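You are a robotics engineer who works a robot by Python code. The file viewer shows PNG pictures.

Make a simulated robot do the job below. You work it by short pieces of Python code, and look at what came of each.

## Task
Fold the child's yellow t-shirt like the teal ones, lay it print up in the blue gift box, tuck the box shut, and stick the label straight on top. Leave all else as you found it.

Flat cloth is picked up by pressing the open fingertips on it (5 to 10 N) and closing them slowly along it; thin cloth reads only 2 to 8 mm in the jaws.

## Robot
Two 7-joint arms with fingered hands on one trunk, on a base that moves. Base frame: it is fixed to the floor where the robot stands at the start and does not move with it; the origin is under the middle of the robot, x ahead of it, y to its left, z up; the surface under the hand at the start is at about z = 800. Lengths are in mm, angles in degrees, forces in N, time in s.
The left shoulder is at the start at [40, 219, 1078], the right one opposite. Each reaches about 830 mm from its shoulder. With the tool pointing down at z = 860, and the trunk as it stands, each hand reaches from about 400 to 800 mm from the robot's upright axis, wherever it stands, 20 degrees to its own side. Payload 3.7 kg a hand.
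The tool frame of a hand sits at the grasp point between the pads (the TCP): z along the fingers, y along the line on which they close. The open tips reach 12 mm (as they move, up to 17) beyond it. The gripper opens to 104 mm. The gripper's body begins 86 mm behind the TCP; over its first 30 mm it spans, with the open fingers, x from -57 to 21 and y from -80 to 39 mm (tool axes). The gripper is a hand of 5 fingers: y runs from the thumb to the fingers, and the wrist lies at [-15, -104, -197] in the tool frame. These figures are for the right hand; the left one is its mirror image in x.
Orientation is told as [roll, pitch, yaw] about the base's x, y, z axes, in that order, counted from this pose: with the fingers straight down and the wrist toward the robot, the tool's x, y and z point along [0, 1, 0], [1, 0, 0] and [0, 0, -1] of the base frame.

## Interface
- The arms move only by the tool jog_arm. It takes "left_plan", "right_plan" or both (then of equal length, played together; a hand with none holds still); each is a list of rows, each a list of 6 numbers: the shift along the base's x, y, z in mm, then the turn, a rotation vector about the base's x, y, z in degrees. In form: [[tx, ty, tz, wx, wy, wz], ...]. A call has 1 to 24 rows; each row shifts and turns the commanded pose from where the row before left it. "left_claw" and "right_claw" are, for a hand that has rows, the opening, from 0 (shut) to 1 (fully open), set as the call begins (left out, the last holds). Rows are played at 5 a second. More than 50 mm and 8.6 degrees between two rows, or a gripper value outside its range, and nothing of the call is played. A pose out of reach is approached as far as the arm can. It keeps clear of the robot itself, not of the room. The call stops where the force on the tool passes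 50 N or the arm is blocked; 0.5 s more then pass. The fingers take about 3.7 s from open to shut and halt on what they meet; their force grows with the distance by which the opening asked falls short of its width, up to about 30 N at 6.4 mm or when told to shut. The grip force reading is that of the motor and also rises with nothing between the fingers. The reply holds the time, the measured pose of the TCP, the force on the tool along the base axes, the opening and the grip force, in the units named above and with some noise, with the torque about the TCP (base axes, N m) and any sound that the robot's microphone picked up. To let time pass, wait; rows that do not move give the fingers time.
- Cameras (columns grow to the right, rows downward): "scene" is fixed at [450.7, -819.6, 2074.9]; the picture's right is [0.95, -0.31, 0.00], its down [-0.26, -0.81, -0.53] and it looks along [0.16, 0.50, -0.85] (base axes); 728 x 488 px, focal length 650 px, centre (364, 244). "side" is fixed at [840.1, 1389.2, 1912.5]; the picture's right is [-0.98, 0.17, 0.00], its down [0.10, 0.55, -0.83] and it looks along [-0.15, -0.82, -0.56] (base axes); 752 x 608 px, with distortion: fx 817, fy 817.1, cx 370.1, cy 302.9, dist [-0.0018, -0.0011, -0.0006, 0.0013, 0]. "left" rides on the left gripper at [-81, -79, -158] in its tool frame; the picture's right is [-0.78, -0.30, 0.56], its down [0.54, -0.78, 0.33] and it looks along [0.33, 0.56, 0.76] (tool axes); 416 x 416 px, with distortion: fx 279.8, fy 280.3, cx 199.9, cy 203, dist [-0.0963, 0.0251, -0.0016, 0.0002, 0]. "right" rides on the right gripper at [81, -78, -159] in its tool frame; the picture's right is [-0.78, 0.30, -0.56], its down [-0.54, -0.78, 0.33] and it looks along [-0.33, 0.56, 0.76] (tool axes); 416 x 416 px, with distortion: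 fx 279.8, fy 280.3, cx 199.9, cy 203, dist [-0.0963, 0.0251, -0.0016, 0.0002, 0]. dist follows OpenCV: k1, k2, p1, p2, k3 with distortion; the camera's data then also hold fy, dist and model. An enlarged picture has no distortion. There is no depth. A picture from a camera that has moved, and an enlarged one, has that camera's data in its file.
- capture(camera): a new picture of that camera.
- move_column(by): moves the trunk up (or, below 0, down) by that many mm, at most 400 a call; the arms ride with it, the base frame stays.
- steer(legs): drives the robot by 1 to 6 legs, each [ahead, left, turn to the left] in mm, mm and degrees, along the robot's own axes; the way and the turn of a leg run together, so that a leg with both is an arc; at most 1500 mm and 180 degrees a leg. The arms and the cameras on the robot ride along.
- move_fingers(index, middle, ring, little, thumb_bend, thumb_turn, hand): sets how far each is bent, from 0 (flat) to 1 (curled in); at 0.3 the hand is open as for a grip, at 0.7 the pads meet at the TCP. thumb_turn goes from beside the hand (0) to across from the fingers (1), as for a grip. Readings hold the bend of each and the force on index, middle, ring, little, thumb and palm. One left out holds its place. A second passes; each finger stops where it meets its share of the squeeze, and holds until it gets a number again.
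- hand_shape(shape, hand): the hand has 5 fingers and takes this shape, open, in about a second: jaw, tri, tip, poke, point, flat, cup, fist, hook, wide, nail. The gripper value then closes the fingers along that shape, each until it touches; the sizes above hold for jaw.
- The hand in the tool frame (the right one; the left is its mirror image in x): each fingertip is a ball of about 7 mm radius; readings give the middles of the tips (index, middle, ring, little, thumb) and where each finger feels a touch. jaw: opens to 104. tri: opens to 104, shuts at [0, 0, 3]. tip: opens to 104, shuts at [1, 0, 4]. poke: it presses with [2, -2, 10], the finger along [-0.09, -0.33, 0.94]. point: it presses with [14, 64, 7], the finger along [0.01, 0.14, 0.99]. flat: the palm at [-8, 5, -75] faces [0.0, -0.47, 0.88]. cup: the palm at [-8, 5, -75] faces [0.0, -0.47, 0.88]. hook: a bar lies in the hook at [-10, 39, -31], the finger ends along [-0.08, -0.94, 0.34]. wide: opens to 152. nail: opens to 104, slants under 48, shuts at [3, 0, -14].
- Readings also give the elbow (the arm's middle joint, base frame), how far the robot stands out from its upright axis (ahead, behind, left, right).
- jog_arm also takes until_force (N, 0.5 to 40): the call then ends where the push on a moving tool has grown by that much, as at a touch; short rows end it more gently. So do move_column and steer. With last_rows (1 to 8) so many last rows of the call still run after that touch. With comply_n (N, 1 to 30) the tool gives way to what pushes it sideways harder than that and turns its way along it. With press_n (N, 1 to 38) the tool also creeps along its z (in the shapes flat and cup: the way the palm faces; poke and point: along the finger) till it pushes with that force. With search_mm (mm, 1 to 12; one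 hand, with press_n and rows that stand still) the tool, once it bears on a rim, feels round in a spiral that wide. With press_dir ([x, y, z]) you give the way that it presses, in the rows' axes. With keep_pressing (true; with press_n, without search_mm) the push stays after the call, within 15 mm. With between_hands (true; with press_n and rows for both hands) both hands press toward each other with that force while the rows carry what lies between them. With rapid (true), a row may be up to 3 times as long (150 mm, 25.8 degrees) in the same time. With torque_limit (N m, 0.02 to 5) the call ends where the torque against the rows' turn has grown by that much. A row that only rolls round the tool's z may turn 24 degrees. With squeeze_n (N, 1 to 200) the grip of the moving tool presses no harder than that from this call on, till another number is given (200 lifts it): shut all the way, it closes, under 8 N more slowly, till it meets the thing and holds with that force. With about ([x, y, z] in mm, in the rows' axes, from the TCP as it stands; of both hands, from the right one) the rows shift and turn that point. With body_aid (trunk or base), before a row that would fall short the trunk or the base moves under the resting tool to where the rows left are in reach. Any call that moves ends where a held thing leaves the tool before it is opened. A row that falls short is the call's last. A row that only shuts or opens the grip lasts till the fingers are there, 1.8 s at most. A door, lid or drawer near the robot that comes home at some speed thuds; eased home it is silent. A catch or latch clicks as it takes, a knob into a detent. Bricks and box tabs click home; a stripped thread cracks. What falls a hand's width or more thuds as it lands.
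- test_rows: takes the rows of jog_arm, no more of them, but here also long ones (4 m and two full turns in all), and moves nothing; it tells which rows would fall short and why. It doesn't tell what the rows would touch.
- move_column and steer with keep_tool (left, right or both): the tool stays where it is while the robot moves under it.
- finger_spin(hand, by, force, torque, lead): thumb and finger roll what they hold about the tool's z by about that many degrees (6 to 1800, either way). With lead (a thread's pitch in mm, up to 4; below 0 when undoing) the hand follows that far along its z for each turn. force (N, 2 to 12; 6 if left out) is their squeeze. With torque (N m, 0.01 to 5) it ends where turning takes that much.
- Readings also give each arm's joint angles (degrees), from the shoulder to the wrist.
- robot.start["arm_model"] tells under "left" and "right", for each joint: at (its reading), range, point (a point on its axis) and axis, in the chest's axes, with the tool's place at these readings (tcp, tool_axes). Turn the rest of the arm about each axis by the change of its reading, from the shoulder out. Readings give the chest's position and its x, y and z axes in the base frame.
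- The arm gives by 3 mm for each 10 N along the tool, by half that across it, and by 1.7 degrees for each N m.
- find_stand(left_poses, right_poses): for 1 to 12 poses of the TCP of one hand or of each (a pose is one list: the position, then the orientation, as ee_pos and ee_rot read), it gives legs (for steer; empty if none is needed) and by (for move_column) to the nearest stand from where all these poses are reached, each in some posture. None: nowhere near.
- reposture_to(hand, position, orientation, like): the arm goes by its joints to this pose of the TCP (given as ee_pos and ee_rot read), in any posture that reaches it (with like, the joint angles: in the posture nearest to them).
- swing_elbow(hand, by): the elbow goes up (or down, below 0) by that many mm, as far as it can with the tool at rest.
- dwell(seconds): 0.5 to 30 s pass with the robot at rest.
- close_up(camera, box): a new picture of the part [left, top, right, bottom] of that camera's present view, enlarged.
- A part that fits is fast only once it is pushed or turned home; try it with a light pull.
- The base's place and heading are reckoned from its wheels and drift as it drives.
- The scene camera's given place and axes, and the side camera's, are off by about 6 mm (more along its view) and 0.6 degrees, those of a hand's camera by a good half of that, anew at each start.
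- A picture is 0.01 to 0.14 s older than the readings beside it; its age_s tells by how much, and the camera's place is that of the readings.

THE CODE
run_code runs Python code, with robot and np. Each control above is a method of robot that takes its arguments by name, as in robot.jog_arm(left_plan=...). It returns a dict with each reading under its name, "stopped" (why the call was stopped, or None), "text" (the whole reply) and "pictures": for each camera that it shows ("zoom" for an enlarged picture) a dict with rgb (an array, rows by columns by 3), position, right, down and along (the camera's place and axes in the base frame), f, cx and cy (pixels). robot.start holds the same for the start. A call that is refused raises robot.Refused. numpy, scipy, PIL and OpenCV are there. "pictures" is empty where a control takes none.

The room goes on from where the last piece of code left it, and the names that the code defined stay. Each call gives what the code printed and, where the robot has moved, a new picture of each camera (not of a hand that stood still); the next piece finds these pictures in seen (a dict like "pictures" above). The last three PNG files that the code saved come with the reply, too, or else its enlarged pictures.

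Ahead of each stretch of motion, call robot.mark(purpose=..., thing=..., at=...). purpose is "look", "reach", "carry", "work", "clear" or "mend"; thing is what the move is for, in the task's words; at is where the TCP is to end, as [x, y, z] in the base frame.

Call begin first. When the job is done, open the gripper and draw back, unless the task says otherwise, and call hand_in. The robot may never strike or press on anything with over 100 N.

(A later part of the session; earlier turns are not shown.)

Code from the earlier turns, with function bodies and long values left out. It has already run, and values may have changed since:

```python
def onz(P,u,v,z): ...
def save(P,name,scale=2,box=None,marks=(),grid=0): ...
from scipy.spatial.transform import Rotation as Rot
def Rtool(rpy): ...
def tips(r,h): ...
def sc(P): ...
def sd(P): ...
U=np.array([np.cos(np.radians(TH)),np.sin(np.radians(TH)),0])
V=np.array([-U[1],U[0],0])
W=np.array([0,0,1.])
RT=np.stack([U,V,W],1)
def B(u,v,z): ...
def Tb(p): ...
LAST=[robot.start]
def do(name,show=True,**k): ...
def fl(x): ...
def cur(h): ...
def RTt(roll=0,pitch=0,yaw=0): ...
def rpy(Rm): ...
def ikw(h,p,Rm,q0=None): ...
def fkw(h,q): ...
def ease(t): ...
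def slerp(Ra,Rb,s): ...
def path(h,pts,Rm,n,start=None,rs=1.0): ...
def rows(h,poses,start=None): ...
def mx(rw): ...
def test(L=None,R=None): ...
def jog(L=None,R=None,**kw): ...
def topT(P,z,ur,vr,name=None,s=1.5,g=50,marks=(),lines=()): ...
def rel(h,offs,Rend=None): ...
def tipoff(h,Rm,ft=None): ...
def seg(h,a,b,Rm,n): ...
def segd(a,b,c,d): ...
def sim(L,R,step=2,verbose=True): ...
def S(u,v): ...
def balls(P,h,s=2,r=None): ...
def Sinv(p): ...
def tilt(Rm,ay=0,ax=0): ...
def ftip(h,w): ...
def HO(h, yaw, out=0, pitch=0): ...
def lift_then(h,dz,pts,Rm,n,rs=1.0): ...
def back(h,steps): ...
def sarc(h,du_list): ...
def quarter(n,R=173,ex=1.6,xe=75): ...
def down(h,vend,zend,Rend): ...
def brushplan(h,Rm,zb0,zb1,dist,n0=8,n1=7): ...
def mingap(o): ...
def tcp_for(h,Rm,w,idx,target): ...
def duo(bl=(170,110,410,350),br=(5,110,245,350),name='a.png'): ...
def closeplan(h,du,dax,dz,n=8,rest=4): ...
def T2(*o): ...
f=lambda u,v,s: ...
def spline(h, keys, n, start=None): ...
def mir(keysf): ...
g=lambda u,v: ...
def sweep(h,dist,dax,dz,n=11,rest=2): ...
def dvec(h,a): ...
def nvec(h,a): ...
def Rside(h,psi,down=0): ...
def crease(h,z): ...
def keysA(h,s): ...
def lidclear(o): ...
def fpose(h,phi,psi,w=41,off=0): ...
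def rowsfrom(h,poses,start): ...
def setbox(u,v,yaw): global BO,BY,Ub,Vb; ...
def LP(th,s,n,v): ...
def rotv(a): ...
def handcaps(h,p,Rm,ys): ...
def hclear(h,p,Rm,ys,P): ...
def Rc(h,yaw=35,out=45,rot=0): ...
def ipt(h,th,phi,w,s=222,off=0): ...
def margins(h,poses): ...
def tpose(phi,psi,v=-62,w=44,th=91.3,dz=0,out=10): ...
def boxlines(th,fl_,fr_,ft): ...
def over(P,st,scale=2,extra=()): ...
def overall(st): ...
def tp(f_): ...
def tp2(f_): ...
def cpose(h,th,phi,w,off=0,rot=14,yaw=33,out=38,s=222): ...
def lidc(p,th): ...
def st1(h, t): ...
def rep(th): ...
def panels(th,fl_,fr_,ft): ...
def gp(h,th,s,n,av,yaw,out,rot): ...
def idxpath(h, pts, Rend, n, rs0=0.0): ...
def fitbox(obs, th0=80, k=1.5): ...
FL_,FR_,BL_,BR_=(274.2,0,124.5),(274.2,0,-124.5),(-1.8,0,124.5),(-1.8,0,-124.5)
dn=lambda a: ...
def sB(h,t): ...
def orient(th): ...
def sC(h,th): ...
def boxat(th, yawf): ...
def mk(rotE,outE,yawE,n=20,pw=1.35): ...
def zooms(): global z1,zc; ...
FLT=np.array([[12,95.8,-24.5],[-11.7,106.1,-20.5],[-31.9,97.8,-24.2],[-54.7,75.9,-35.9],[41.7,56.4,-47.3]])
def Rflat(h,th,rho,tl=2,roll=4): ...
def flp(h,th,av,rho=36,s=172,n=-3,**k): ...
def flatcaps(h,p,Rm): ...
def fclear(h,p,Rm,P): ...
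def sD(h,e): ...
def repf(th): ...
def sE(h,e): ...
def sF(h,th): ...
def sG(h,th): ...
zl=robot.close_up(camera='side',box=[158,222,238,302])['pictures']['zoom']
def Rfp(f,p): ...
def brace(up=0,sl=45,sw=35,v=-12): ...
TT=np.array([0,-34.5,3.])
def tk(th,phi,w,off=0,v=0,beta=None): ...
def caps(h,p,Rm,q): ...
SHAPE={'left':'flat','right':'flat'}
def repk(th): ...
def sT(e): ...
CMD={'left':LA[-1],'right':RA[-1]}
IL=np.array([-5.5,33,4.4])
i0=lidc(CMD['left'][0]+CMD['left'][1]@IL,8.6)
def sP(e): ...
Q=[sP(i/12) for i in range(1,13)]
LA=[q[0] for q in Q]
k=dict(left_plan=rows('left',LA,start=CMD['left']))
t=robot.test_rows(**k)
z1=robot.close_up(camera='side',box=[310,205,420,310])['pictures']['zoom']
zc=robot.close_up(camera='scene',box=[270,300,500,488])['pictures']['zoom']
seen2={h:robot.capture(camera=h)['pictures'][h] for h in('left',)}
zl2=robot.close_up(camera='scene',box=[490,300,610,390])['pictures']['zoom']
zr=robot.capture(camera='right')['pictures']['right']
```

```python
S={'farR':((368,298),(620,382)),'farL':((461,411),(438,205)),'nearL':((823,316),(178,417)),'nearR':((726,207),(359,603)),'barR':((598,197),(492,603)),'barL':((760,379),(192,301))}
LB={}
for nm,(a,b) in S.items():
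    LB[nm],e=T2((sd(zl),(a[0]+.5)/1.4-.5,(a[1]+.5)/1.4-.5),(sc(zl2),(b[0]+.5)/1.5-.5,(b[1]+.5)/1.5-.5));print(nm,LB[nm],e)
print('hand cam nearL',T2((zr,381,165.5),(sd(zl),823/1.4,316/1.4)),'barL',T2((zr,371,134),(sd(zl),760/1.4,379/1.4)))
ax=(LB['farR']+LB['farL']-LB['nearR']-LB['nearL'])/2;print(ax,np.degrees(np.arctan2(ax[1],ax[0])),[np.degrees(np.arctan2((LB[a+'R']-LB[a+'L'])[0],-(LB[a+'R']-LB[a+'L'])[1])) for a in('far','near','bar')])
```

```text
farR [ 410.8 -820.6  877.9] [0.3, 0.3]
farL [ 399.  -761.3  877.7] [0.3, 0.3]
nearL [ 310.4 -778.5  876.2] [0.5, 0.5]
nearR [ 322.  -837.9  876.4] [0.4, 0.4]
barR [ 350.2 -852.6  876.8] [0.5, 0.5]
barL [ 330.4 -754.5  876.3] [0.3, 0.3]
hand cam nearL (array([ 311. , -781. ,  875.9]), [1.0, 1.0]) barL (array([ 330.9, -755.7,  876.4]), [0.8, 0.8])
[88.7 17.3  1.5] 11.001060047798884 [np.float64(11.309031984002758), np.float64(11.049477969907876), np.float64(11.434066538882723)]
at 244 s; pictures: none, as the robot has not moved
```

```python
LY=11.2;UL=U*np.cos(np.radians(LY))+V*np.sin(np.radians(LY));VL=np.cross(W,UL)
LE=B(316.5,-809.3,876.3)
def Rlab(yaw,pit): return tilt(RTt(yaw=yaw),ax=0) if pit==90 else Rot.from_rotvec((V*np.cos(np.radians(yaw))-U*np.sin(np.radians(yaw)))*np.radians(pit-90)).as_matrix()@RTt(yaw=yaw)
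RG=Rlab(LY,41);print(np.round(RG.T@RT,2))
def lp(a,z,b=2): return LE+a*UL+b*VL+z*W
pW=lp(-32,68);cr=Tb(cur('right')[0]);Rb=cur('right')[1];cl=Tb(cur('left')[0]);Ra=cur('left')[1]
RA=spline('right',[(cr+[2,-2,32],Rb),((cr+Tb(pW))/2+[0,0,36],slerp(Rb,RG,0.45)),(Tb(pW),RG)],20)
RLw=HO('left',-65,8);pLw=B(118,-600,925)
LA=spline('left',[(cl+[0,3,26],Ra),((cl+Tb(pLw))/2+[-5,10,22],slerp(Ra,RLw,0.5)),(Tb(pLw),RLw)],20)
print(np.degrees(np.linalg.norm(Rot.from_matrix(RG@Rb.T).as_rotvec())))
print([np.round(min((p+Rm@t)[2] for t in FLT)) for p,Rm in RA],[np.round(Tb(p+Rm@FLT[1])[[0,2]]).tolist() for p,Rm in RA[::3]])
o=sim(LA,RA,step=2)
t=test(LA,RA)
ex=[(lp(-3,10),RG),(lp(15,6),RG),(lp(0,50),RG),(B(150,-750,950),Rlab(5,43)),(B(64,-707,930),Rlab(0,43)),(B(64,-707,888),Rlab(0,43))]
k=dict(right_plan=rows('right',[RA[6],RA[12],RA[-1]]+ex));print(robot.test_rows(**k)['text'])
```

```text
[[-0.2  1.  -0. ]
 [ 0.6  0.1  0.8]
 [ 0.7  0.1 -0.7]]
68.38218641981585
[np.float64(864.0), np.float64(874.0), np.float64(885.0), np.float64(897.0), np.float64(911.0), np.float64(925.0), np.float64(939.0), np.float64(953.0), np.float64(965.0), np.float64(976.0), np.float64(985.0), np.float64(994.0), np.float64(1001.0), np.float64(1007.0), np.float64(1012.0), np.float64(1017.0), np.float64(1018.0), np.float64(1018.0), np.float64(1018.0), np.float64(1018.0)] [[244.0, 867.0], [248.0, 900.0], [271.0, 942.0], [304.0, 979.0], [324.0, 1006.0], [334.0, 1026.0], [339.0, 1036.0]]
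1  l [ -23. -709.  895.] e0 m18 r [ 144. -740.  882.] e0 m5 gap 101 ('fing', 'cam')
3  l [ -22. -704.  907.] e0 m20 r [ 146. -742.  901.] e0 m3 gap 102 ('palm', 'cam')
5  l [ -11. -692.  914.] e0 m19 r [ 158. -749.  916.] e0 m1 gap 93 ('palm', 'cam')
7  l [  10. -672.  919.] e0 m21 r [ 180. -760.  930.] e0 m1 gap 92 ('palm', 'cam')
9  l [  34. -652.  922.] e0 m26 r [ 205. -772.  938.] e0 m4 gap 96 ('palm', 'cam')
11  l [  55. -636.  923.] e0 m33 r [ 226. -783.  941.] e0 m24 gap 97 ('palm', 'cam')
13  l [  75. -623.  924.] e0 m42 r [ 246. -793.  943.] e0 m40 gap 97 ('fing', 'cam')
15  l [  94. -612.  925.] e0 m52 r [ 263. -802.  944.] e0 m50 gap 98 ('fing', 'cam')
17  l [ 108. -605.  925.] e0 m61 r [ 276. -809.  944.] e0 m55 gap 100 ('fing', 'cam')
19  l [ 118. -600.  925.] e0 m57 r [ 285. -814.  944.] e0 m54 gap 102 ('fing', 'cam')
{'left_plan': (np.float64(16.2), np.float64(4.8)), 'right_plan': (np.float64(15.1), np.float64(5.5))}
right hand would fall short: row 9 (row 9: joint 3, 7 at its end (1 is at the shoulder); short by 6.0 mm and 3.0 degrees; another posture of the arm reaches the last pose; with body_aid the robot looks for a place from which the rows are in reach)
left fingertips at the last pose, as now bent (base frame): [[678.0, -313.0, 921.0], [693.0, -305.0, 918.0], [706.0, -293.0, 920.0], [721.0, -285.0, 930.0], [643.0, -253.0, 921.0]]
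right fingertips at the last pose, as now bent (base frame): [[902.0, -437.0, 1030.0], [920.0, -455.0, 1035.0], [918.0, -478.0, 1032.0], [904.0, -508.0, 1024.0], [852.0, -426.0, 1016.0]]
right hand would fall short: row 2, 8, 9 (row 2: joint 3, 7 at its end (1 is at the shoulder); short by 57.0 mm and 22.0 degrees; the last pose is in reach with the trunk moved by -200.0 mm; with body_aid the robot looks for a place from which the rows are in reach)
right fingertips at the last pose, as now bent (base frame): [[675.0, -376.0, 972.0], [688.0, -398.0, 976.0], [682.0, -420.0, 974.0], [662.0, -446.0, 966.0], [627.0, -356.0, 960.0]]
at 244 s; pictures: scene, side
```

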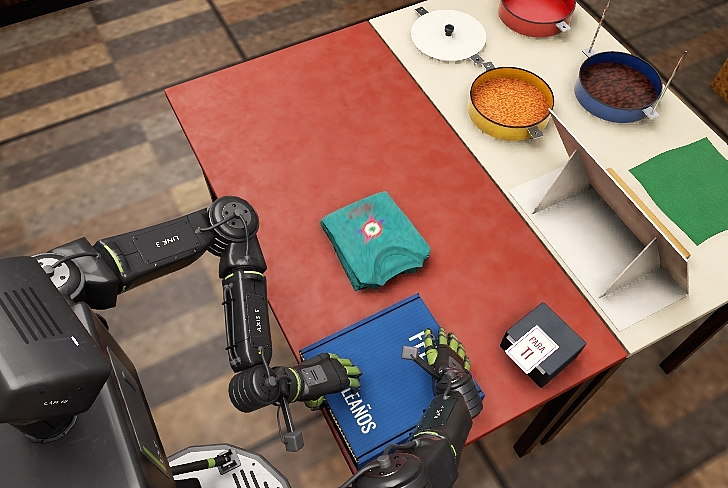

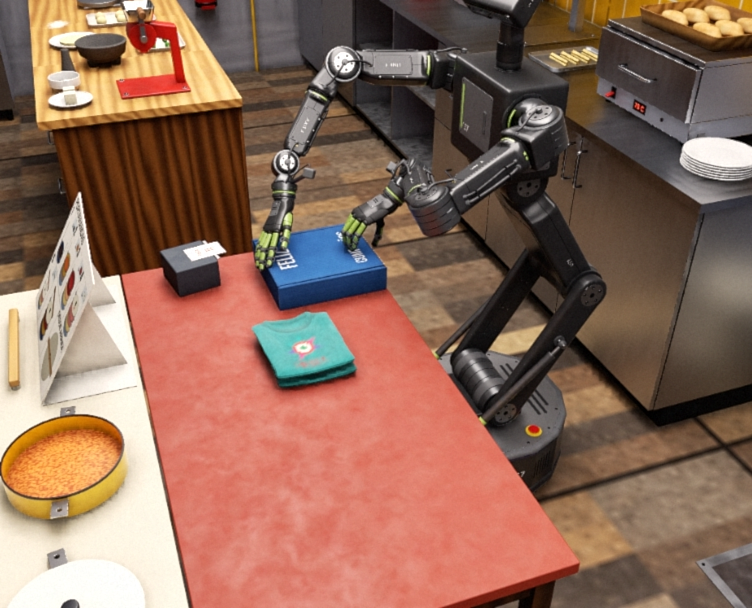

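```python
rng=np.random.default_rng(0);RN=np.array(robot.start['arm_model']['right']['range'])
def sols(h,p,Rm,n=25):
    o=[]
    for i in range(n):
        q0=RN[:,0]*0.8+(RN[:,1]-RN[:,0])*0.8*rng.random(7);q,e,er,mg=ikw(h,p,Rm,q0)
        if e<1 and er<1 and not any(np.abs(q-a[0]).max()<12 for a in o): o.append((q,mg,Tb(fkw(h,q)[2][3])))
    return sorted(o,key=lambda a:-a[1])
for nm,(p,Rm) in dict(pick=(lp(15,6),RG),place=(B(64,-707,888),Rlab(0,43)),place55=(B(64,-707,888),Rlab(0,55))).items():
    print(nm)
    for q,mg,el in sols('right',p,Rm)[:6]: print('  ',np.round(q),round(mg),np.round(el))
```

```text
pick
   [ 51.  15. -63.  48. -67. -21. 122.] 38 [-131. -986. 1020.]
   [ 61.  17. -90.  48. -54. -31. 135.] 37 [-106. -997. 1061.]
   [ 45.  11. -46.  48. -75. -14. 114.] 34 [-145. -968.  998.]
   [  65.   17. -101.   48.  131.   34.  -41.] 33 [ -98. -995. 1077.]
   [ 43.   8. -37.  48.  99.  10. -69.] 31 [-152. -955.  989.]
   [ 39.   1. -19.  48. -91.  -2. 103.] 24 [-163. -924.  976.]
place
   [ 21.  16. -68. 105. -55. -72.  80.] 39 [-258. -995.  925.]
   [  18.   15.  -64.  105.  123.   68. -103.] 38 [-274. -987.  917.]
   [ 32.  19. -80. 105. -49. -81.  87.] 34 [ -212. -1009.   953.]
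   [ 10.  10. -54. 105. -61. -60.  72.] 33 [-312. -964.  902.]
   [ 44.  20. -94. 105. -41. -90.  96.] 25 [ -164. -1012.   991.]
   [  -2.   -1.  -39.  105.  112.   44. -118.] 22 [-375. -905.  894.]
place55
   [ 20.  13. -59. 109. -40. -73.  65.] 35 [-261. -977.  920.]
   [  9.   5. -47. 109. -45. -64.  53.] 28 [-314. -936.  900.]
   [ 45.  20. -87. 109. -26. -88.  88.] 27 [ -161. -1014.   995.]
   [  27.   16.  -67.  109.  144.   78. -108.] 20 [-230. -995.  938.]
   [  66.   17. -110.  109.  -11.  -95.  109.] 20 [ -97. -998. 1080.]
   [   1.   -4.  -38.  109.  132.   55. -136.] 19 [-355. -892.  896.]
at 244 s; pictures: none, as the robot has not moved
```

```python
pU=cur('right')[0]+38*W+4*U
q0,e,er,mg=ikw('right',pU,Rb,np.array(LAST[0]['right_joint angles']))
q0=np.array(LAST[0]['right_joint angles'])
from scipy.optimize import least_squares
def ikn(h,p,Rm,q0):
    def f(q):
        P,A,_=fkw(h,q);return np.r_[P-p,3*np.degrees(Rot.from_matrix(A@Rm.T).as_rotvec()),0.02*(q-q0)]
    return least_squares(f,q0).x
qa=ikn('right',pU,Rb,q0);qb=ikn('right',pW,RG,np.array([55,16,-72,55,-62,-25,126.]));print(np.round(qa),np.round(qb))
for t in np.linspace(0,1,9):
    P,A,pts=fkw('right',qa+(qb-qa)*t);T_=[Tb(P+A@x) for x in FLT];lo=min(T_,key=lambda a:a[2])
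    print(np.round(Tb(P)),'low tip',np.round(lo),'wrist',np.round(Tb(pts[5])),'cam',np.round(Tb(P+A@np.array([81,-78,-159.]))))
```

```text
[ 104.   12. -147.   68.   -3.   26.  156.] [ 58.  30. -80.  77. -35. -36. 105.]
[ 147. -739.  901.] low tip [ 251. -722.  894.] wrist [ 133. -859. 1090.] cam [ 102. -757. 1090.]
[ 151. -708.  888.] low tip [ 254. -685.  895.] wrist [ 121. -844. 1064.] cam [  85. -743. 1068.]
[ 160. -684.  884.] low tip [ 258. -694.  905.] wrist [ 109. -832. 1044.] cam [  71. -732. 1050.]
[ 175. -669.  888.] low tip [ 268. -684.  922.] wrist [  99. -825. 1030.] cam [  62. -725. 1036.]
[ 196. -667.  896.] low tip [ 282. -689.  943.] wrist [  91. -823. 1019.] cam [  60. -721. 1025.]
[ 220. -680.  908.] low tip [ 296. -710.  965.] wrist [  85. -826. 1011.] cam [  63. -722. 1015.]
[ 245. -709.  921.] low tip [ 309. -748.  988.] wrist [  81. -835. 1005.] cam [  71. -729. 1006.]
[ 268. -754.  933.] low tip [ 317. -799. 1008.] wrist [  77. -850. 1000.] cam [  85. -744.  998.]
[ 285. -814.  944.] low tip [ 278. -772. 1018.] wrist [  74. -870.  995.] cam [ 101. -767.  990.]
at 244 s; pictures: none, as the robot has not moved
```

```python
best=None
for q3 in (-80,-95,-110,-120):
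    qb=ikn('right',pW,RG,np.array([58-(q3+80)*0.6,28,q3,77,-35-(q3+80)*0.4,-40,105-(q3+80)*0.7]))
    Pp=np.array([Tb(fkw('right',qa+(qb-qa)*t)[0]) for t in np.linspace(0,1,9)]);mid=np.array([Tb(fkw('right',qa+(qb-qa)*t)[0]+fkw('right',qa+(qb-qa)*t)[1]@FLT[1]) for t in np.linspace(0,1,9)])
    print(np.round(qb),'tcp length',round(np.linalg.norm(np.diff(Pp,axis=0),axis=1).sum()),'tip v max',mid[:,1].max().round(),'tip z min',mid[:,2].min().round())
pLw=B(112,-590,925)
LA=spline('left',[(cl+[0,3,26],Ra),((cl+Tb(pLw))/2+[-5,10,22],slerp(Ra,RLw,0.5)),(Tb(pLw),RLw)],14)
RA=path('right',[pU],Rb,5);RA+= [RA[-1]]*9
t=test(LA,RA)
if 'every row is in reach' in t['text']:
    robot.mark(purpose="clear",thing="lid of the blue gift box",at=fl(pLw))
    r=jog(LA,RA,left_claw=0.0)
```

```text
[ 59.  30. -80.  77. -35. -36. 105.] tcp length 288 tip v max -631.0 tip z min 897.0
[ 67.  31. -95.  77. -34. -41. 116.] tcp length 237 tip v max -663.0 tip z min 897.0
[  76.   29. -110.   77.  -31.  -46.  127.] tcp length 207 tip v max -689.0 tip z min 897.0
[  82.   27. -120.   77.  -29.  -49.  133.] tcp length 196 tip v max -699.0 tip z min 897.0
{'left_plan': (np.float64(22.8), np.float64(6.9)), 'right_plan': (np.float64(10.0), np.float64(0.0))}
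every row is in reach
left fingertips at the last pose, as now bent (base frame): [[671.0, -303.0, 921.0], [685.0, -295.0, 918.0], [699.0, -284.0, 920.0], [713.0, -276.0, 930.0], [636.0, -243.0, 921.0]]
right fingertips at the last pose, as now bent (base frame): [[789.0, -348.0, 908.0], [808.0, -358.0, 894.0], [815.0, -379.0, 891.0], [816.0, -413.0, 896.0], [754.0, -357.0, 947.0]]
t 247.2 stopped None
  left T [ 111.6 -589.2  923.3] rpy [ -8.    0.  -65.1] F [-0.3 -0.1 -0.5] w 0.0 g 2.4 ff [0.0, 0.1, 0.1, 0.0, 0.0, 0.0] q [  86.   38. -100.   80.  116.  -47.  -34.]
  right T [ 146.4 -738.6  898.9] rpy [24.4 10.5 31.4] F [-0.1  0.2 -0.2] w 0.0 g 0.0 ff [0.1, 0.1, 0.0, 0.0, 0.1, 0.0] q [ 104.   12. -147.   68.   -4.   26.  156.]
  > left joints allow a turn about the tool's z of: [70.0, -190.0]
  > right joints allow a turn about the tool's z of: [0.0, -50.0]
at 247 s; pictures: scene, right, left, side
```

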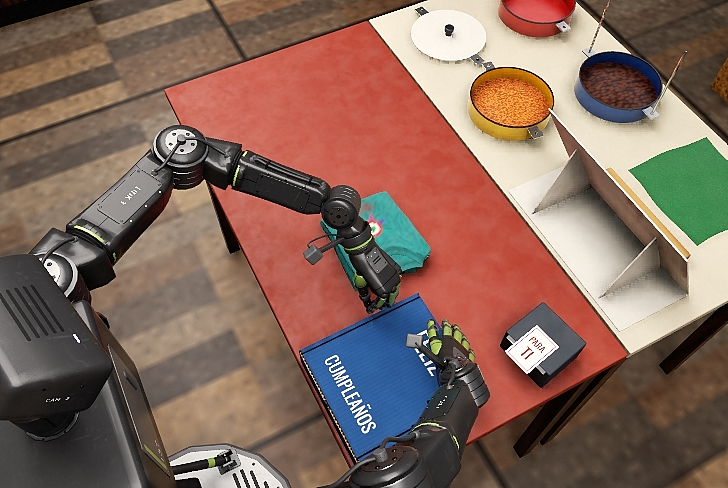

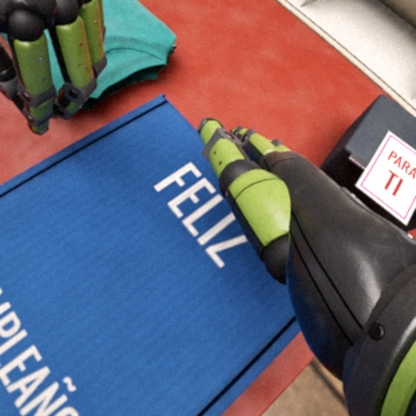

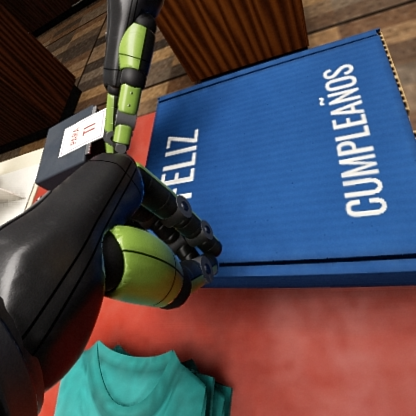

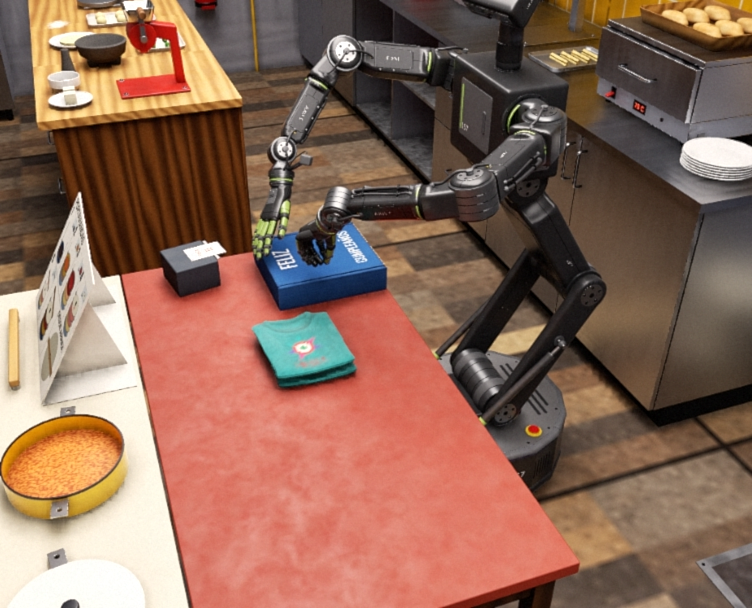

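```python
z1=robot.close_up(camera='side',box=[240,195,410,320])['pictures']['zoom']
zc=robot.close_up(camera='scene',box=[280,280,520,480])['pictures']['zoom']
save(z1,'a.png',1.5,grid=50);save(zc,'b.png',1.5,grid=50)
```

```text
at 247 s; pictures: a.png, b.png
```

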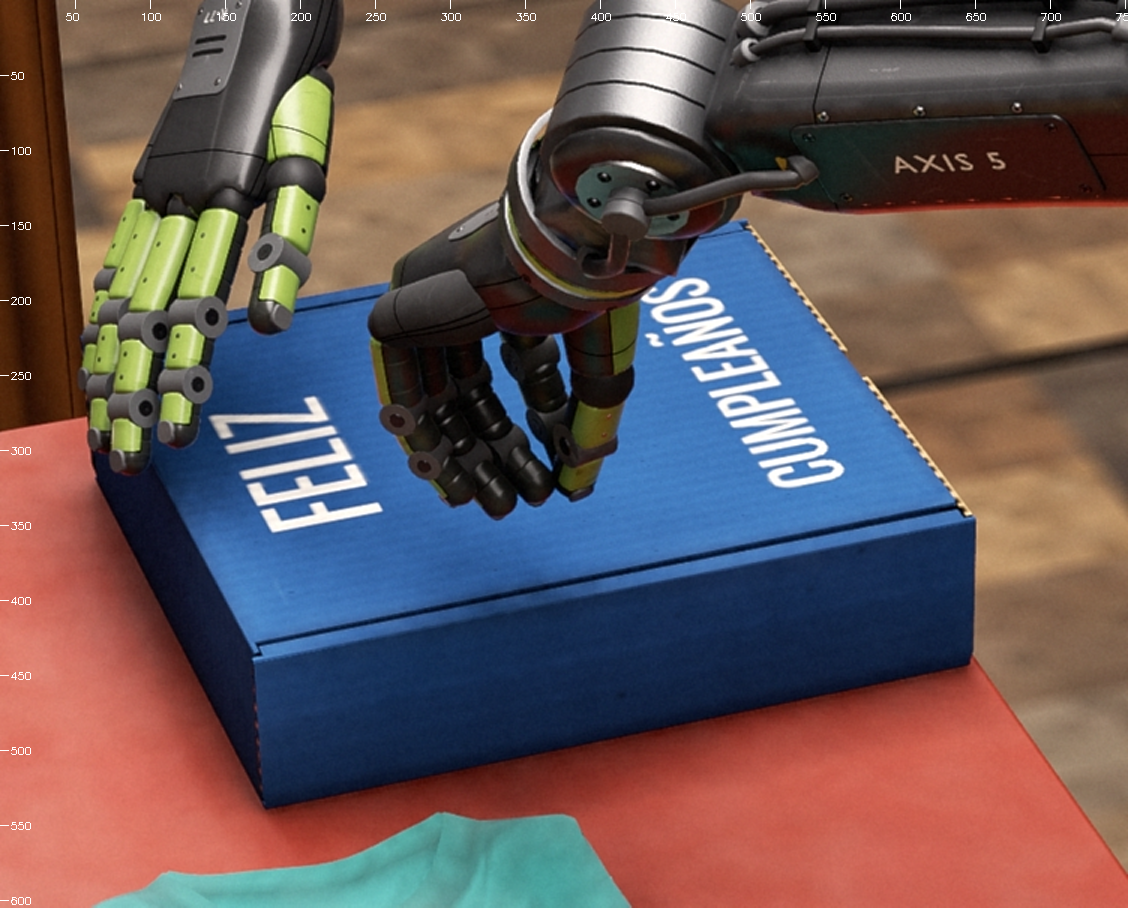

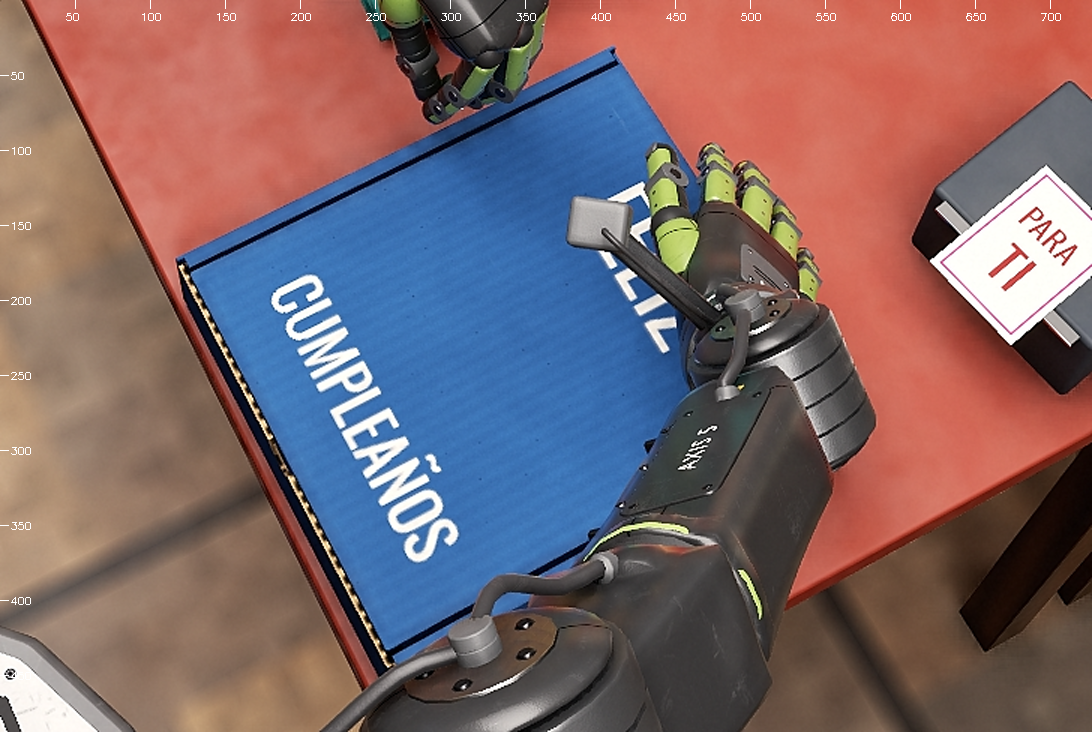

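```python
A,C=sd(z1),sc(zc)
x=fitbox([(A,975,517,'b',FL_),(A,265,808,'b',dn(BL_)),(A,972,664,'b',dn(FL_)),(A,746,221,'b',FR_),(A,254,657,'b',BL_),(C,613,46,'b',BL_),(C,177,259,'b',FL_)],0)
print(np.round(rpy(RG),1),np.abs(Rtool(rpy(RG))-RG).max())
robot.mark(purpose="reach",thing="label",at=fl(lp(15,6)))
r=do('reposture_to',hand='right',position=fl(pW),orientation=fl(rpy(RG)),like=[76,29,-110,77,-31,-46,127])
r=do('hand_shape',shape='jaw',hand='right');SHAPE['right']='jaw'
```

```text
[ 227.1 -707.7    0.9    0. ] [-0.2 -0.3  0.3  0.1  0.4 -1.6  0.8 -1.3  0.3  1.8  1.1 -0.   1.  -1.1  0. ]
[ -0.  -49.   20.9] 3.3306690738754696e-16
t 249.5 stopped None
  left T [ 112.2 -589.   923.7] rpy [ -8.    0.1 -65. ] F [-0.3  0.1 -0.6] w 0.0 g 3.1 ff [0.0, 0.0, 0.0, 0.0, 0.0, 0.0] q [  86.   38. -100.   80.  116.  -47.  -34.]
  right T [ 284.5 -813.9  944.3] rpy [  0.  -48.7  11.4] F [-0.6  0.3 -0.6] w 0.0 g 0.1 ff [0.0, 0.0, 0.1, 0.1, 0.0, 0.0] q [  72.   31. -103.   78.  -32.  -44.  121.]
t 250.4 stopped None
  left T [ 112.2 -589.3  924. ] rpy [ -8.    0.1 -65. ] F [-0.2 -0.1 -0.5] w 0.0 g 2.9 ff [0.1, 0.0, 0.0, 0.0, 0.0, 0.1] q [  86.   38. -100.   80.  116.  -47.  -34.]
  right T [ 285.1 -813.2  944.1] rpy [  0.  -48.6  11.4] F [-0.7 -0.1 -0.2] w 97.2 g 0.0 ff [0.0, 0.0, 0.0, 0.1, 0.1, 0.1] q [  73.   31. -103.   78.  -32.  -44.  121.]
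at 251 s; pictures: scene, right, side
```

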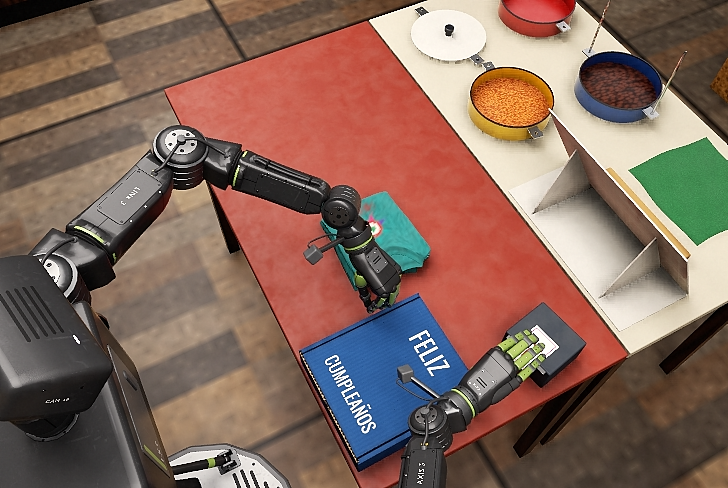

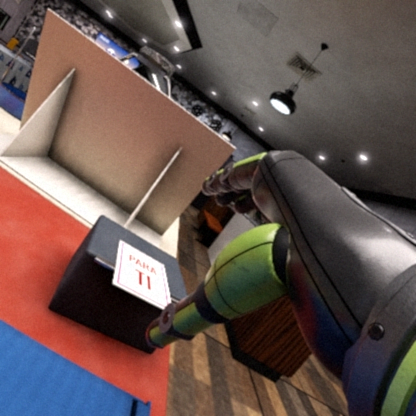

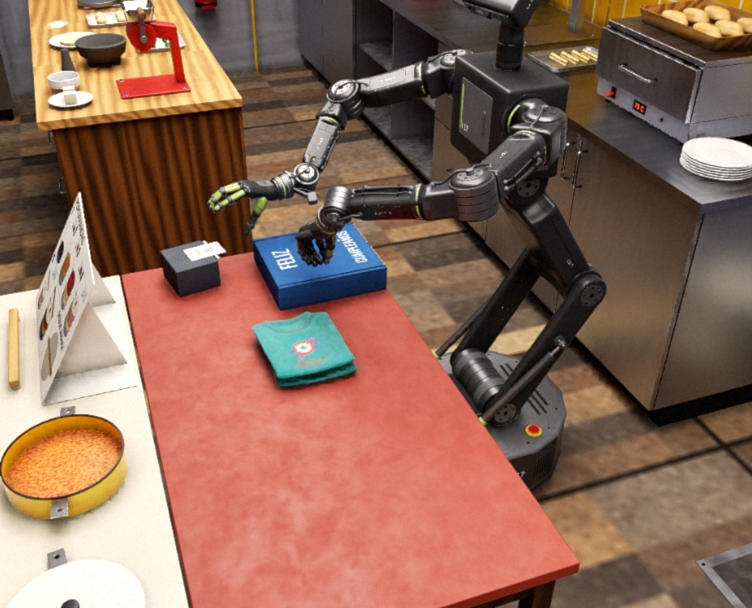

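```python
RA=path('right',[lp(-8,48),lp(-5,25),lp(-5,6.5)],RG,14)
t=test(None,RA)
r=jog(None,RA,right_claw=0.26);CMD['right']=RA[-1]
def labc(p): d=p-LE;return np.array([d@UL,d@VL,d@W])
print(np.round([labc(t) for t in tips(r,'right')],1),r['right_fingertips'])
```

```text
{'right_plan': (np.float64(6.5), np.float64(0.0))}
every row is in reach
right fingertips at the last pose, as now bent (base frame): [[925.0, -435.0, 926.0], [932.0, -450.0, 925.0], [936.0, -467.0, 929.0], [925.0, -487.0, 936.0], [855.0, -466.0, 838.0]]
t 254.4 stopped None
  left T [ 112.1 -589.1  924. ] rpy [ -8.    0.1 -65. ] F [-0.4 -0.  -0.5] w 0.0 g 2.8 ff [0.0, 0.0, 0.1, 0.0, 0.0, 0.0] q [  86.   38. -100.   80.  116.  -47.  -34.]
  right T [ 310.8 -808.3  883.1] rpy [  0.  -49.3  11.1] F [-0.7  0.1  0. ] w 28.5 g 0.0 ff [0.0, 0.0, 0.1, 0.1, 0.0, 0.0] q [  65.   22. -102.   58.  -46.  -39.  135.]
  > right joints allow a turn about the tool's z of: [130.0, -50.0]
[[ 10.8   7.8  19.1]
 [ 11.2  -8.9  20.7]
 [  7.5 -25.   22.7]
 [  0.3 -40.4  31.8]
 [-16.5   2.3 -10.3]] [[5.7, 19.9, 4.3], [-11.0, 21.4, 3.6], [-27.1, 20.5, -0.6], [-42.5, 22.7, -11.9], [0.2, -20.2, 2.8]]
at 254 s; pictures: scene, right, side
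```

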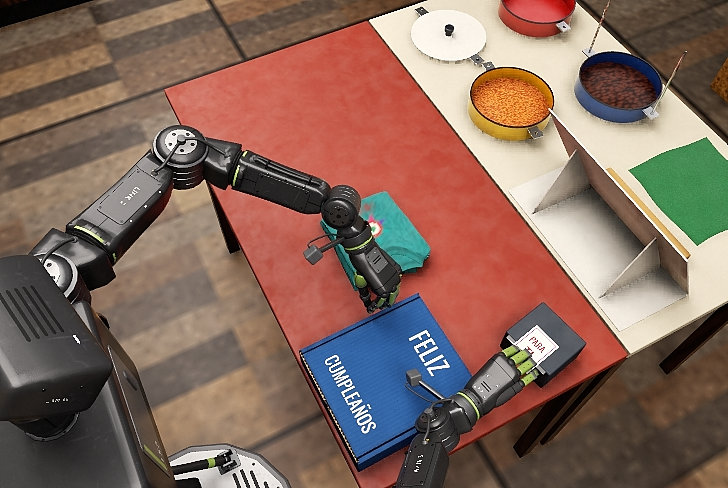

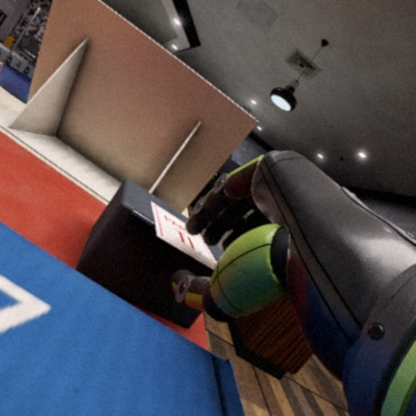

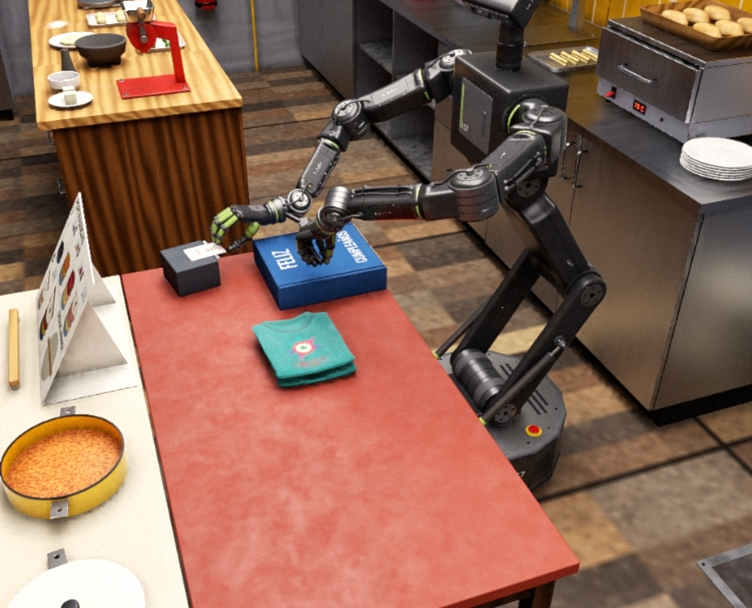

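```python
za=robot.close_up(camera='right',box=[100,140,280,320])['pictures']['zoom']
zs=robot.close_up(camera='side',box=[170,205,270,290])['pictures']['zoom']
mk_=[B(*LB[k]) for k in('farR','farL','nearL','nearR','barL')]+list(tips(LAST[0],'right'))
save(za,'a.png',2.2,marks=mk_);save(sd(zs),'b.png',1.4,marks=mk_)
```

```text
at 254 s; pictures: a.png, b.png
```

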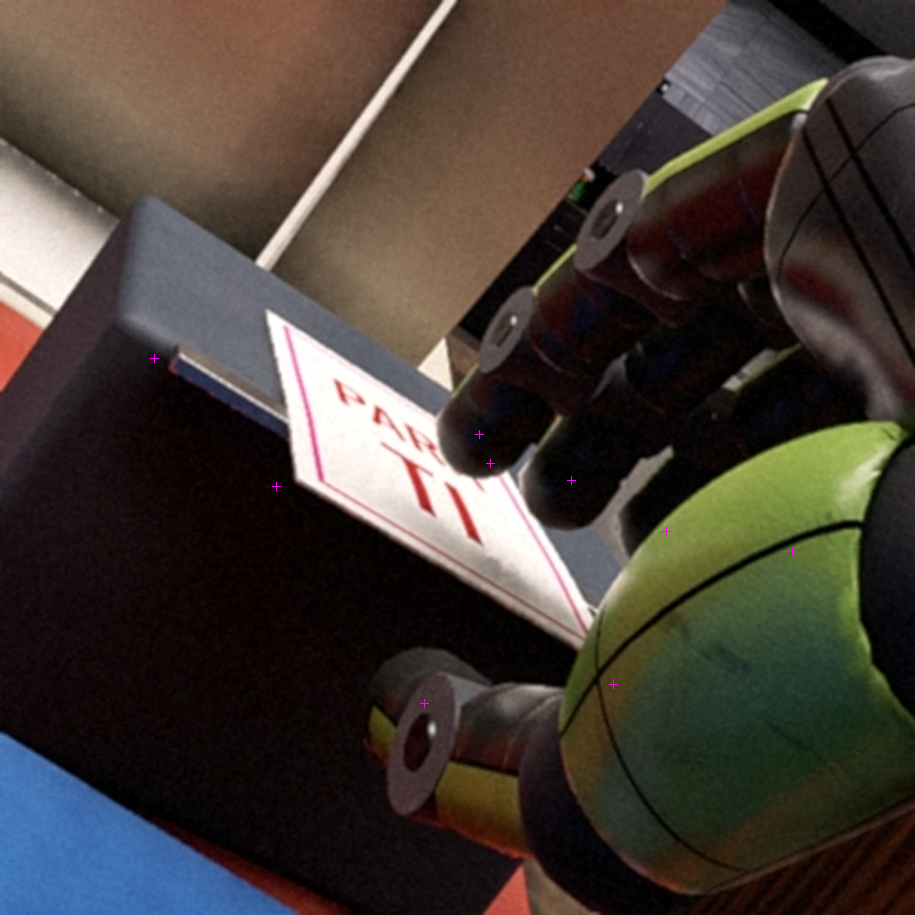

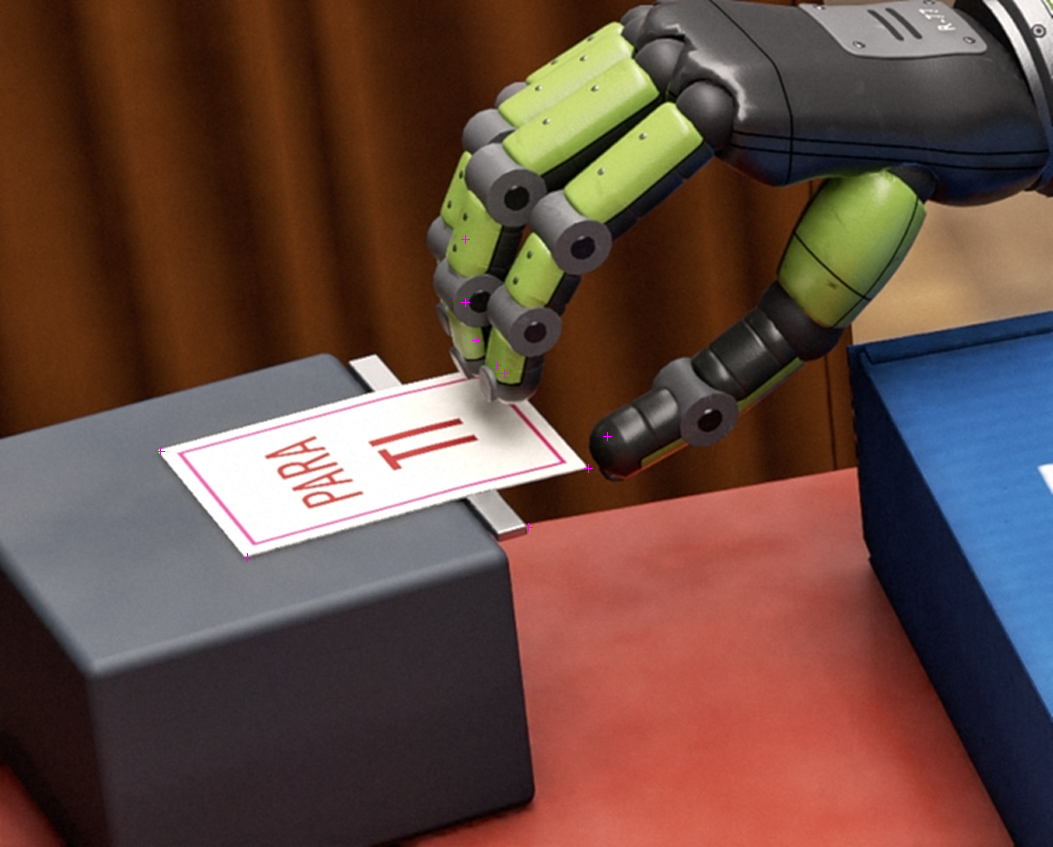

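```python
RA=path('right',[lp(15.5,6.8,-1)],RG,4,start=CMD['right'])
r=do('jog_arm',right_plan=rows('right',RA,start=CMD['right']),show=False);CMD['right']=RA[-1]
RA=[(lp(15.5,6.8+1.6*(i+1)/5,-1),RG) for i in range(5)]
r=do('jog_arm',right_plan=rows('right',RA,start=CMD['right']),right_claw=0.0,squeeze_n=12);CMD['right']=RA[-1]
print(np.round([labc(t) for t in tips(r,'right')],1),r['right_fingertips'],r.get('right_touch'))
```

```text
t 258.1 stopped None
  left T [ 112.  -589.1  924. ] rpy [ -8.    0.1 -65. ] F [-0.2 -0.2 -0.9] w 0.0 g 2.3 ff [0.0, 0.0, 0.1, 0.1, 0.0, 0.0] q [  86.   38. -100.   80.  116.  -47.  -34.]
  right T [ 332.3 -807.5  887.1] rpy [ -0.4 -49.6  11.5] F [-0.7  0.2  3.8] w 2.1 g 11.9 ff [4.0, 4.1, 3.7, 0.0, 7.8, 0.0] q [  66.   18. -101.   50.  -49.  -35.  139.]
  > right joints allow a turn about the tool's z of: [100.0, -40.0]
[[ 20.7   3.6  11.9]
 [ 22.3 -11.6  12.1]
 [ 19.  -27.9  12.7]
 [  8.4 -42.9  20.5]
 [ 11.4  -1.5   3.9]] [[4.9, 4.0, 3.0], [-10.3, 5.1, 4.1], [-26.6, 3.4, 1.2], [-41.6, 2.4, -11.9], [-0.1, -8.1, 1.1]] [[5.1, -0.1, 5.2], [-11.1, -0.1, 6.3], [-26.4, -2.3, 3.5], None, [0.4, -2.2, -2.1]]
at 258 s; pictures: scene, right, side
```

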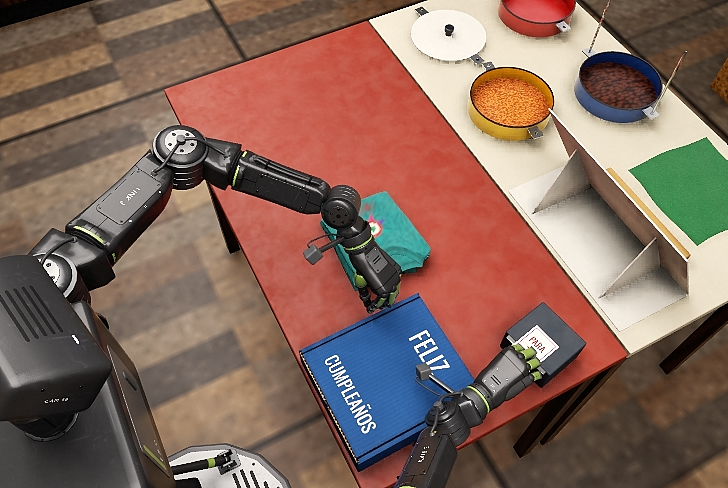

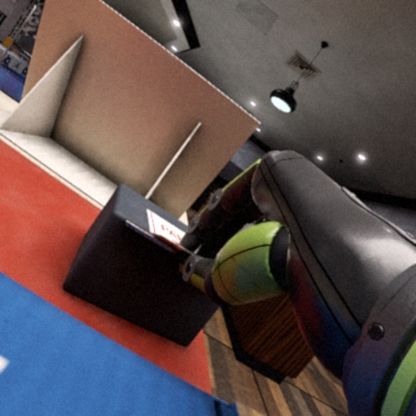

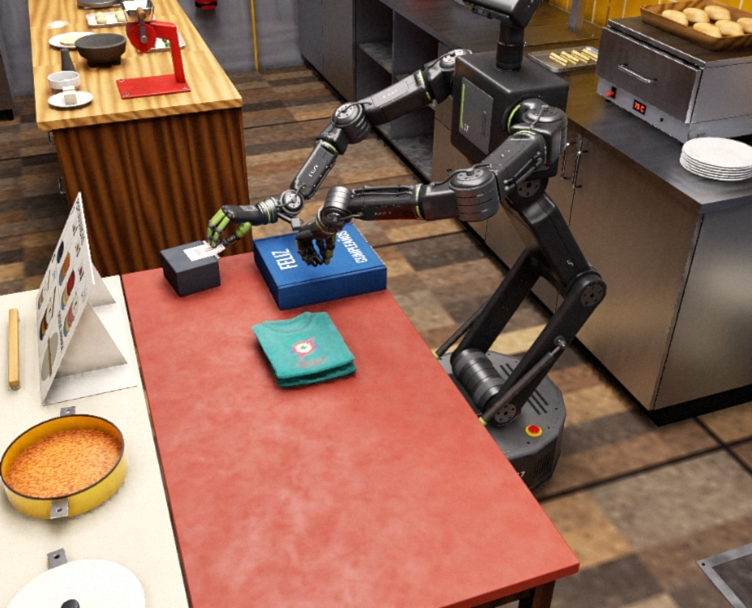

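```python
za=robot.close_up(camera='right',box=[100,160,260,320])['pictures']['zoom']
zs=robot.close_up(camera='side',box=[170,205,270,290])['pictures']['zoom']
zc=robot.close_up(camera='scene',box=[470,300,600,400])['pictures']['zoom']
save(za,'a.png',2.2);save(zs,'b.png',1.4);save(zc,'c.png',1.4)
```

```text
at 258 s; pictures: a.png, b.png, c.png
```

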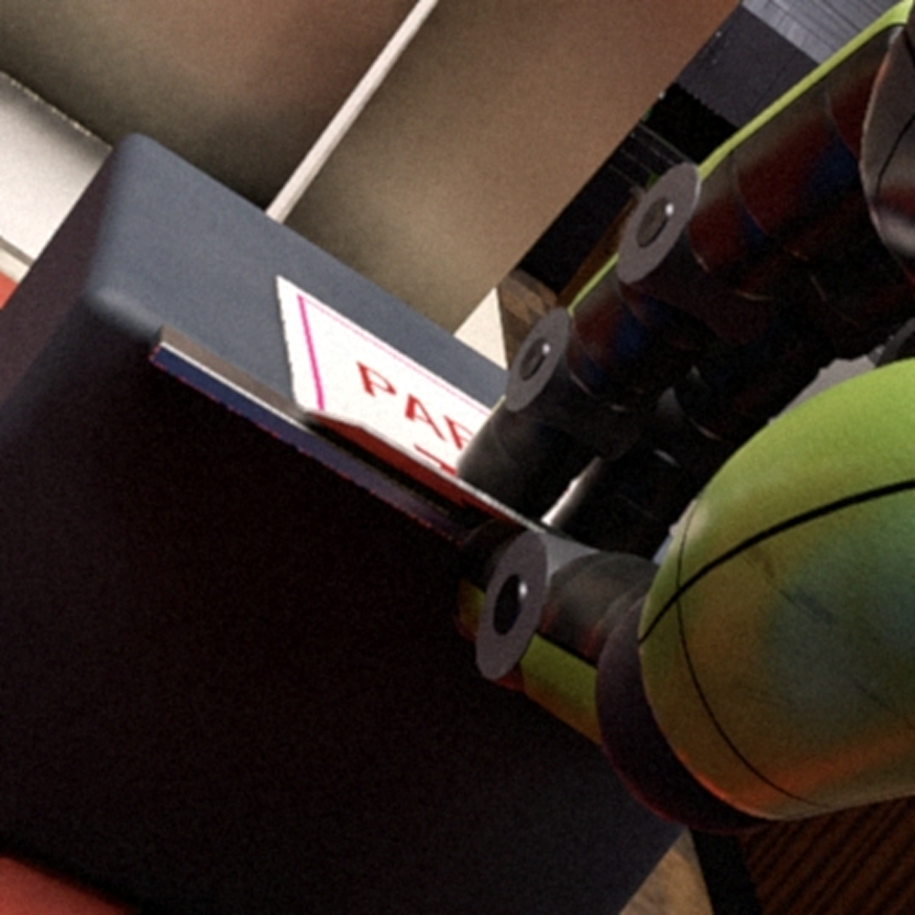

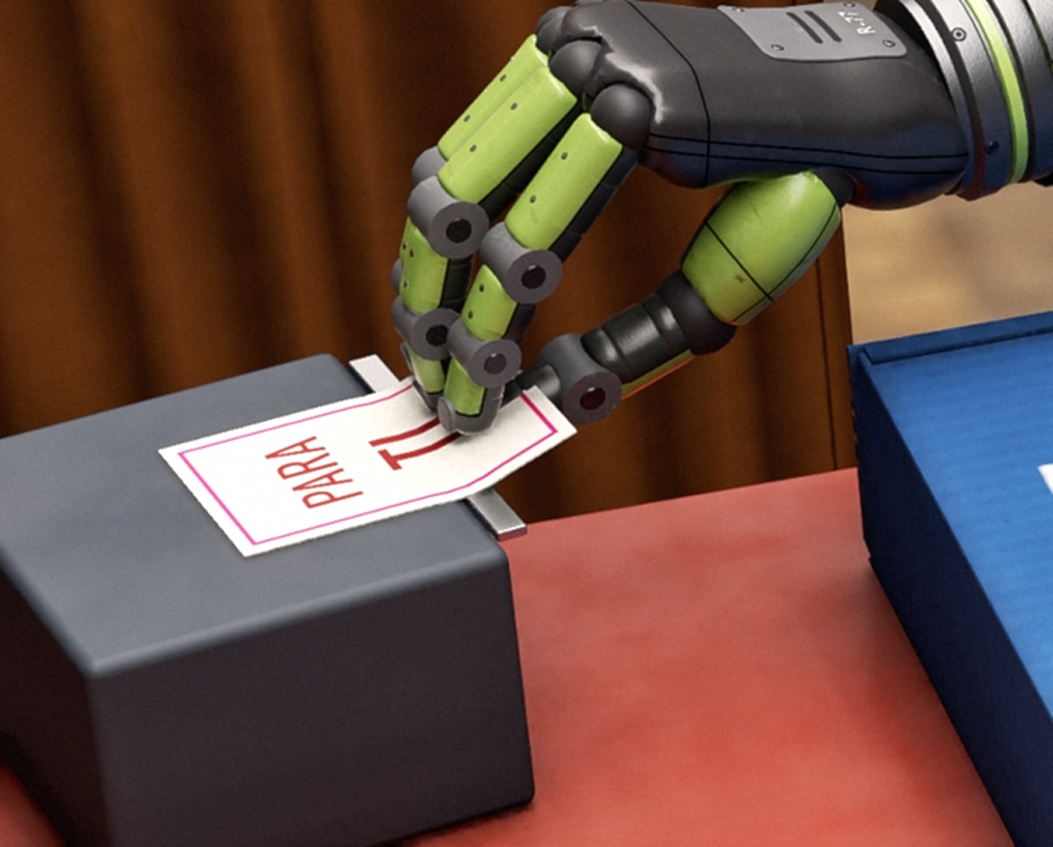

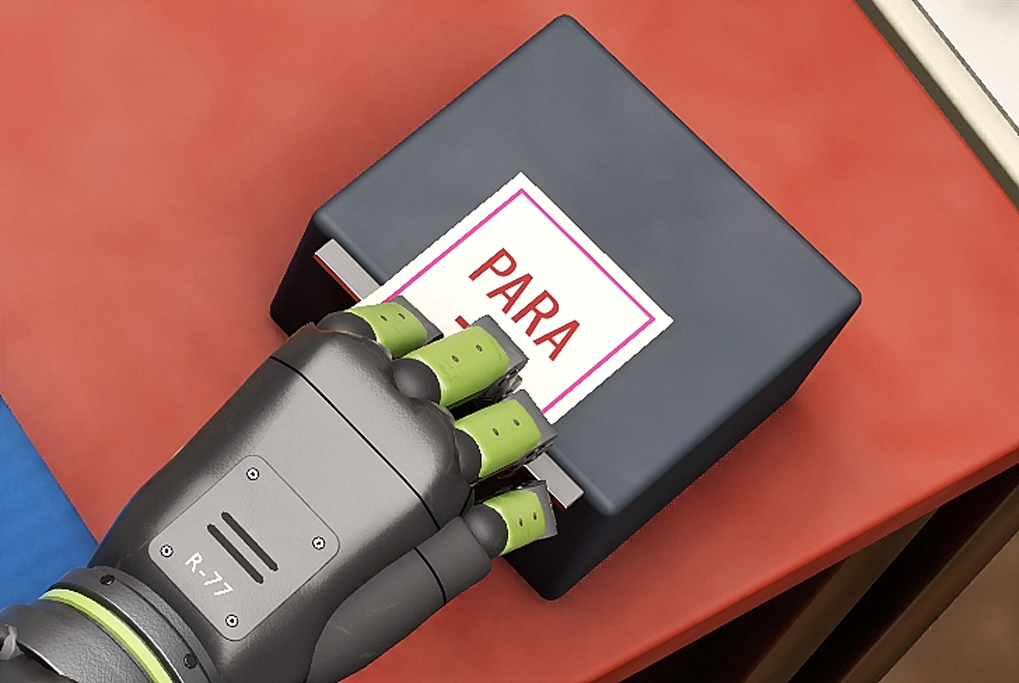

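```python
RA=path('right',[lp(15.5,22,-1),lp(27,52,-1)],RG,8,start=CMD['right'])
robot.mark(purpose="carry",thing="label",at=fl(LP(0,165,20,0)))
r=do('jog_arm',right_plan=rows('right',RA,start=CMD['right']),until_force=10)
CMD['right']=RA[-1] if not r['stopped'] else cur('right')
print(r['right_fingertips'],r.get('right_touch'))
```

```text
t 260.4 stopped None
  left T [ 112.1 -589.1  924. ] rpy [ -8.    0.1 -65. ] F [-0.4 -0.  -0.5] w 0.0 g 3.1 ff [0.0, 0.0, 0.0, 0.1, 0.1, 0.0] q [  86.   38. -100.   80.  116.  -47.  -34.]
  right T [ 343. -805.  928.] rpy [  0.1 -49.3  11. ] F [-0.5 -0.   0. ] w 0.9 g 8.2 ff [3.3, 3.3, 0.0, 0.1, 5.3, 0.1] q [  70.   20. -101.   55.  -40.  -34.  132.]
  > right joints allow a turn about the tool's z of: [100.0, -40.0]
[[4.5, 4.4, 3.4], [-10.5, 1.2, 2.6], [-27.7, 0.2, 0.0], [-41.6, 2.4, -11.9], [1.4, -6.8, 1.8]] [[6.5, -0.4, 3.3], [-7.6, -1.2, 3.4], None, None, [1.7, -0.6, 3.2]]
at 260 s; pictures: scene, right, side
```

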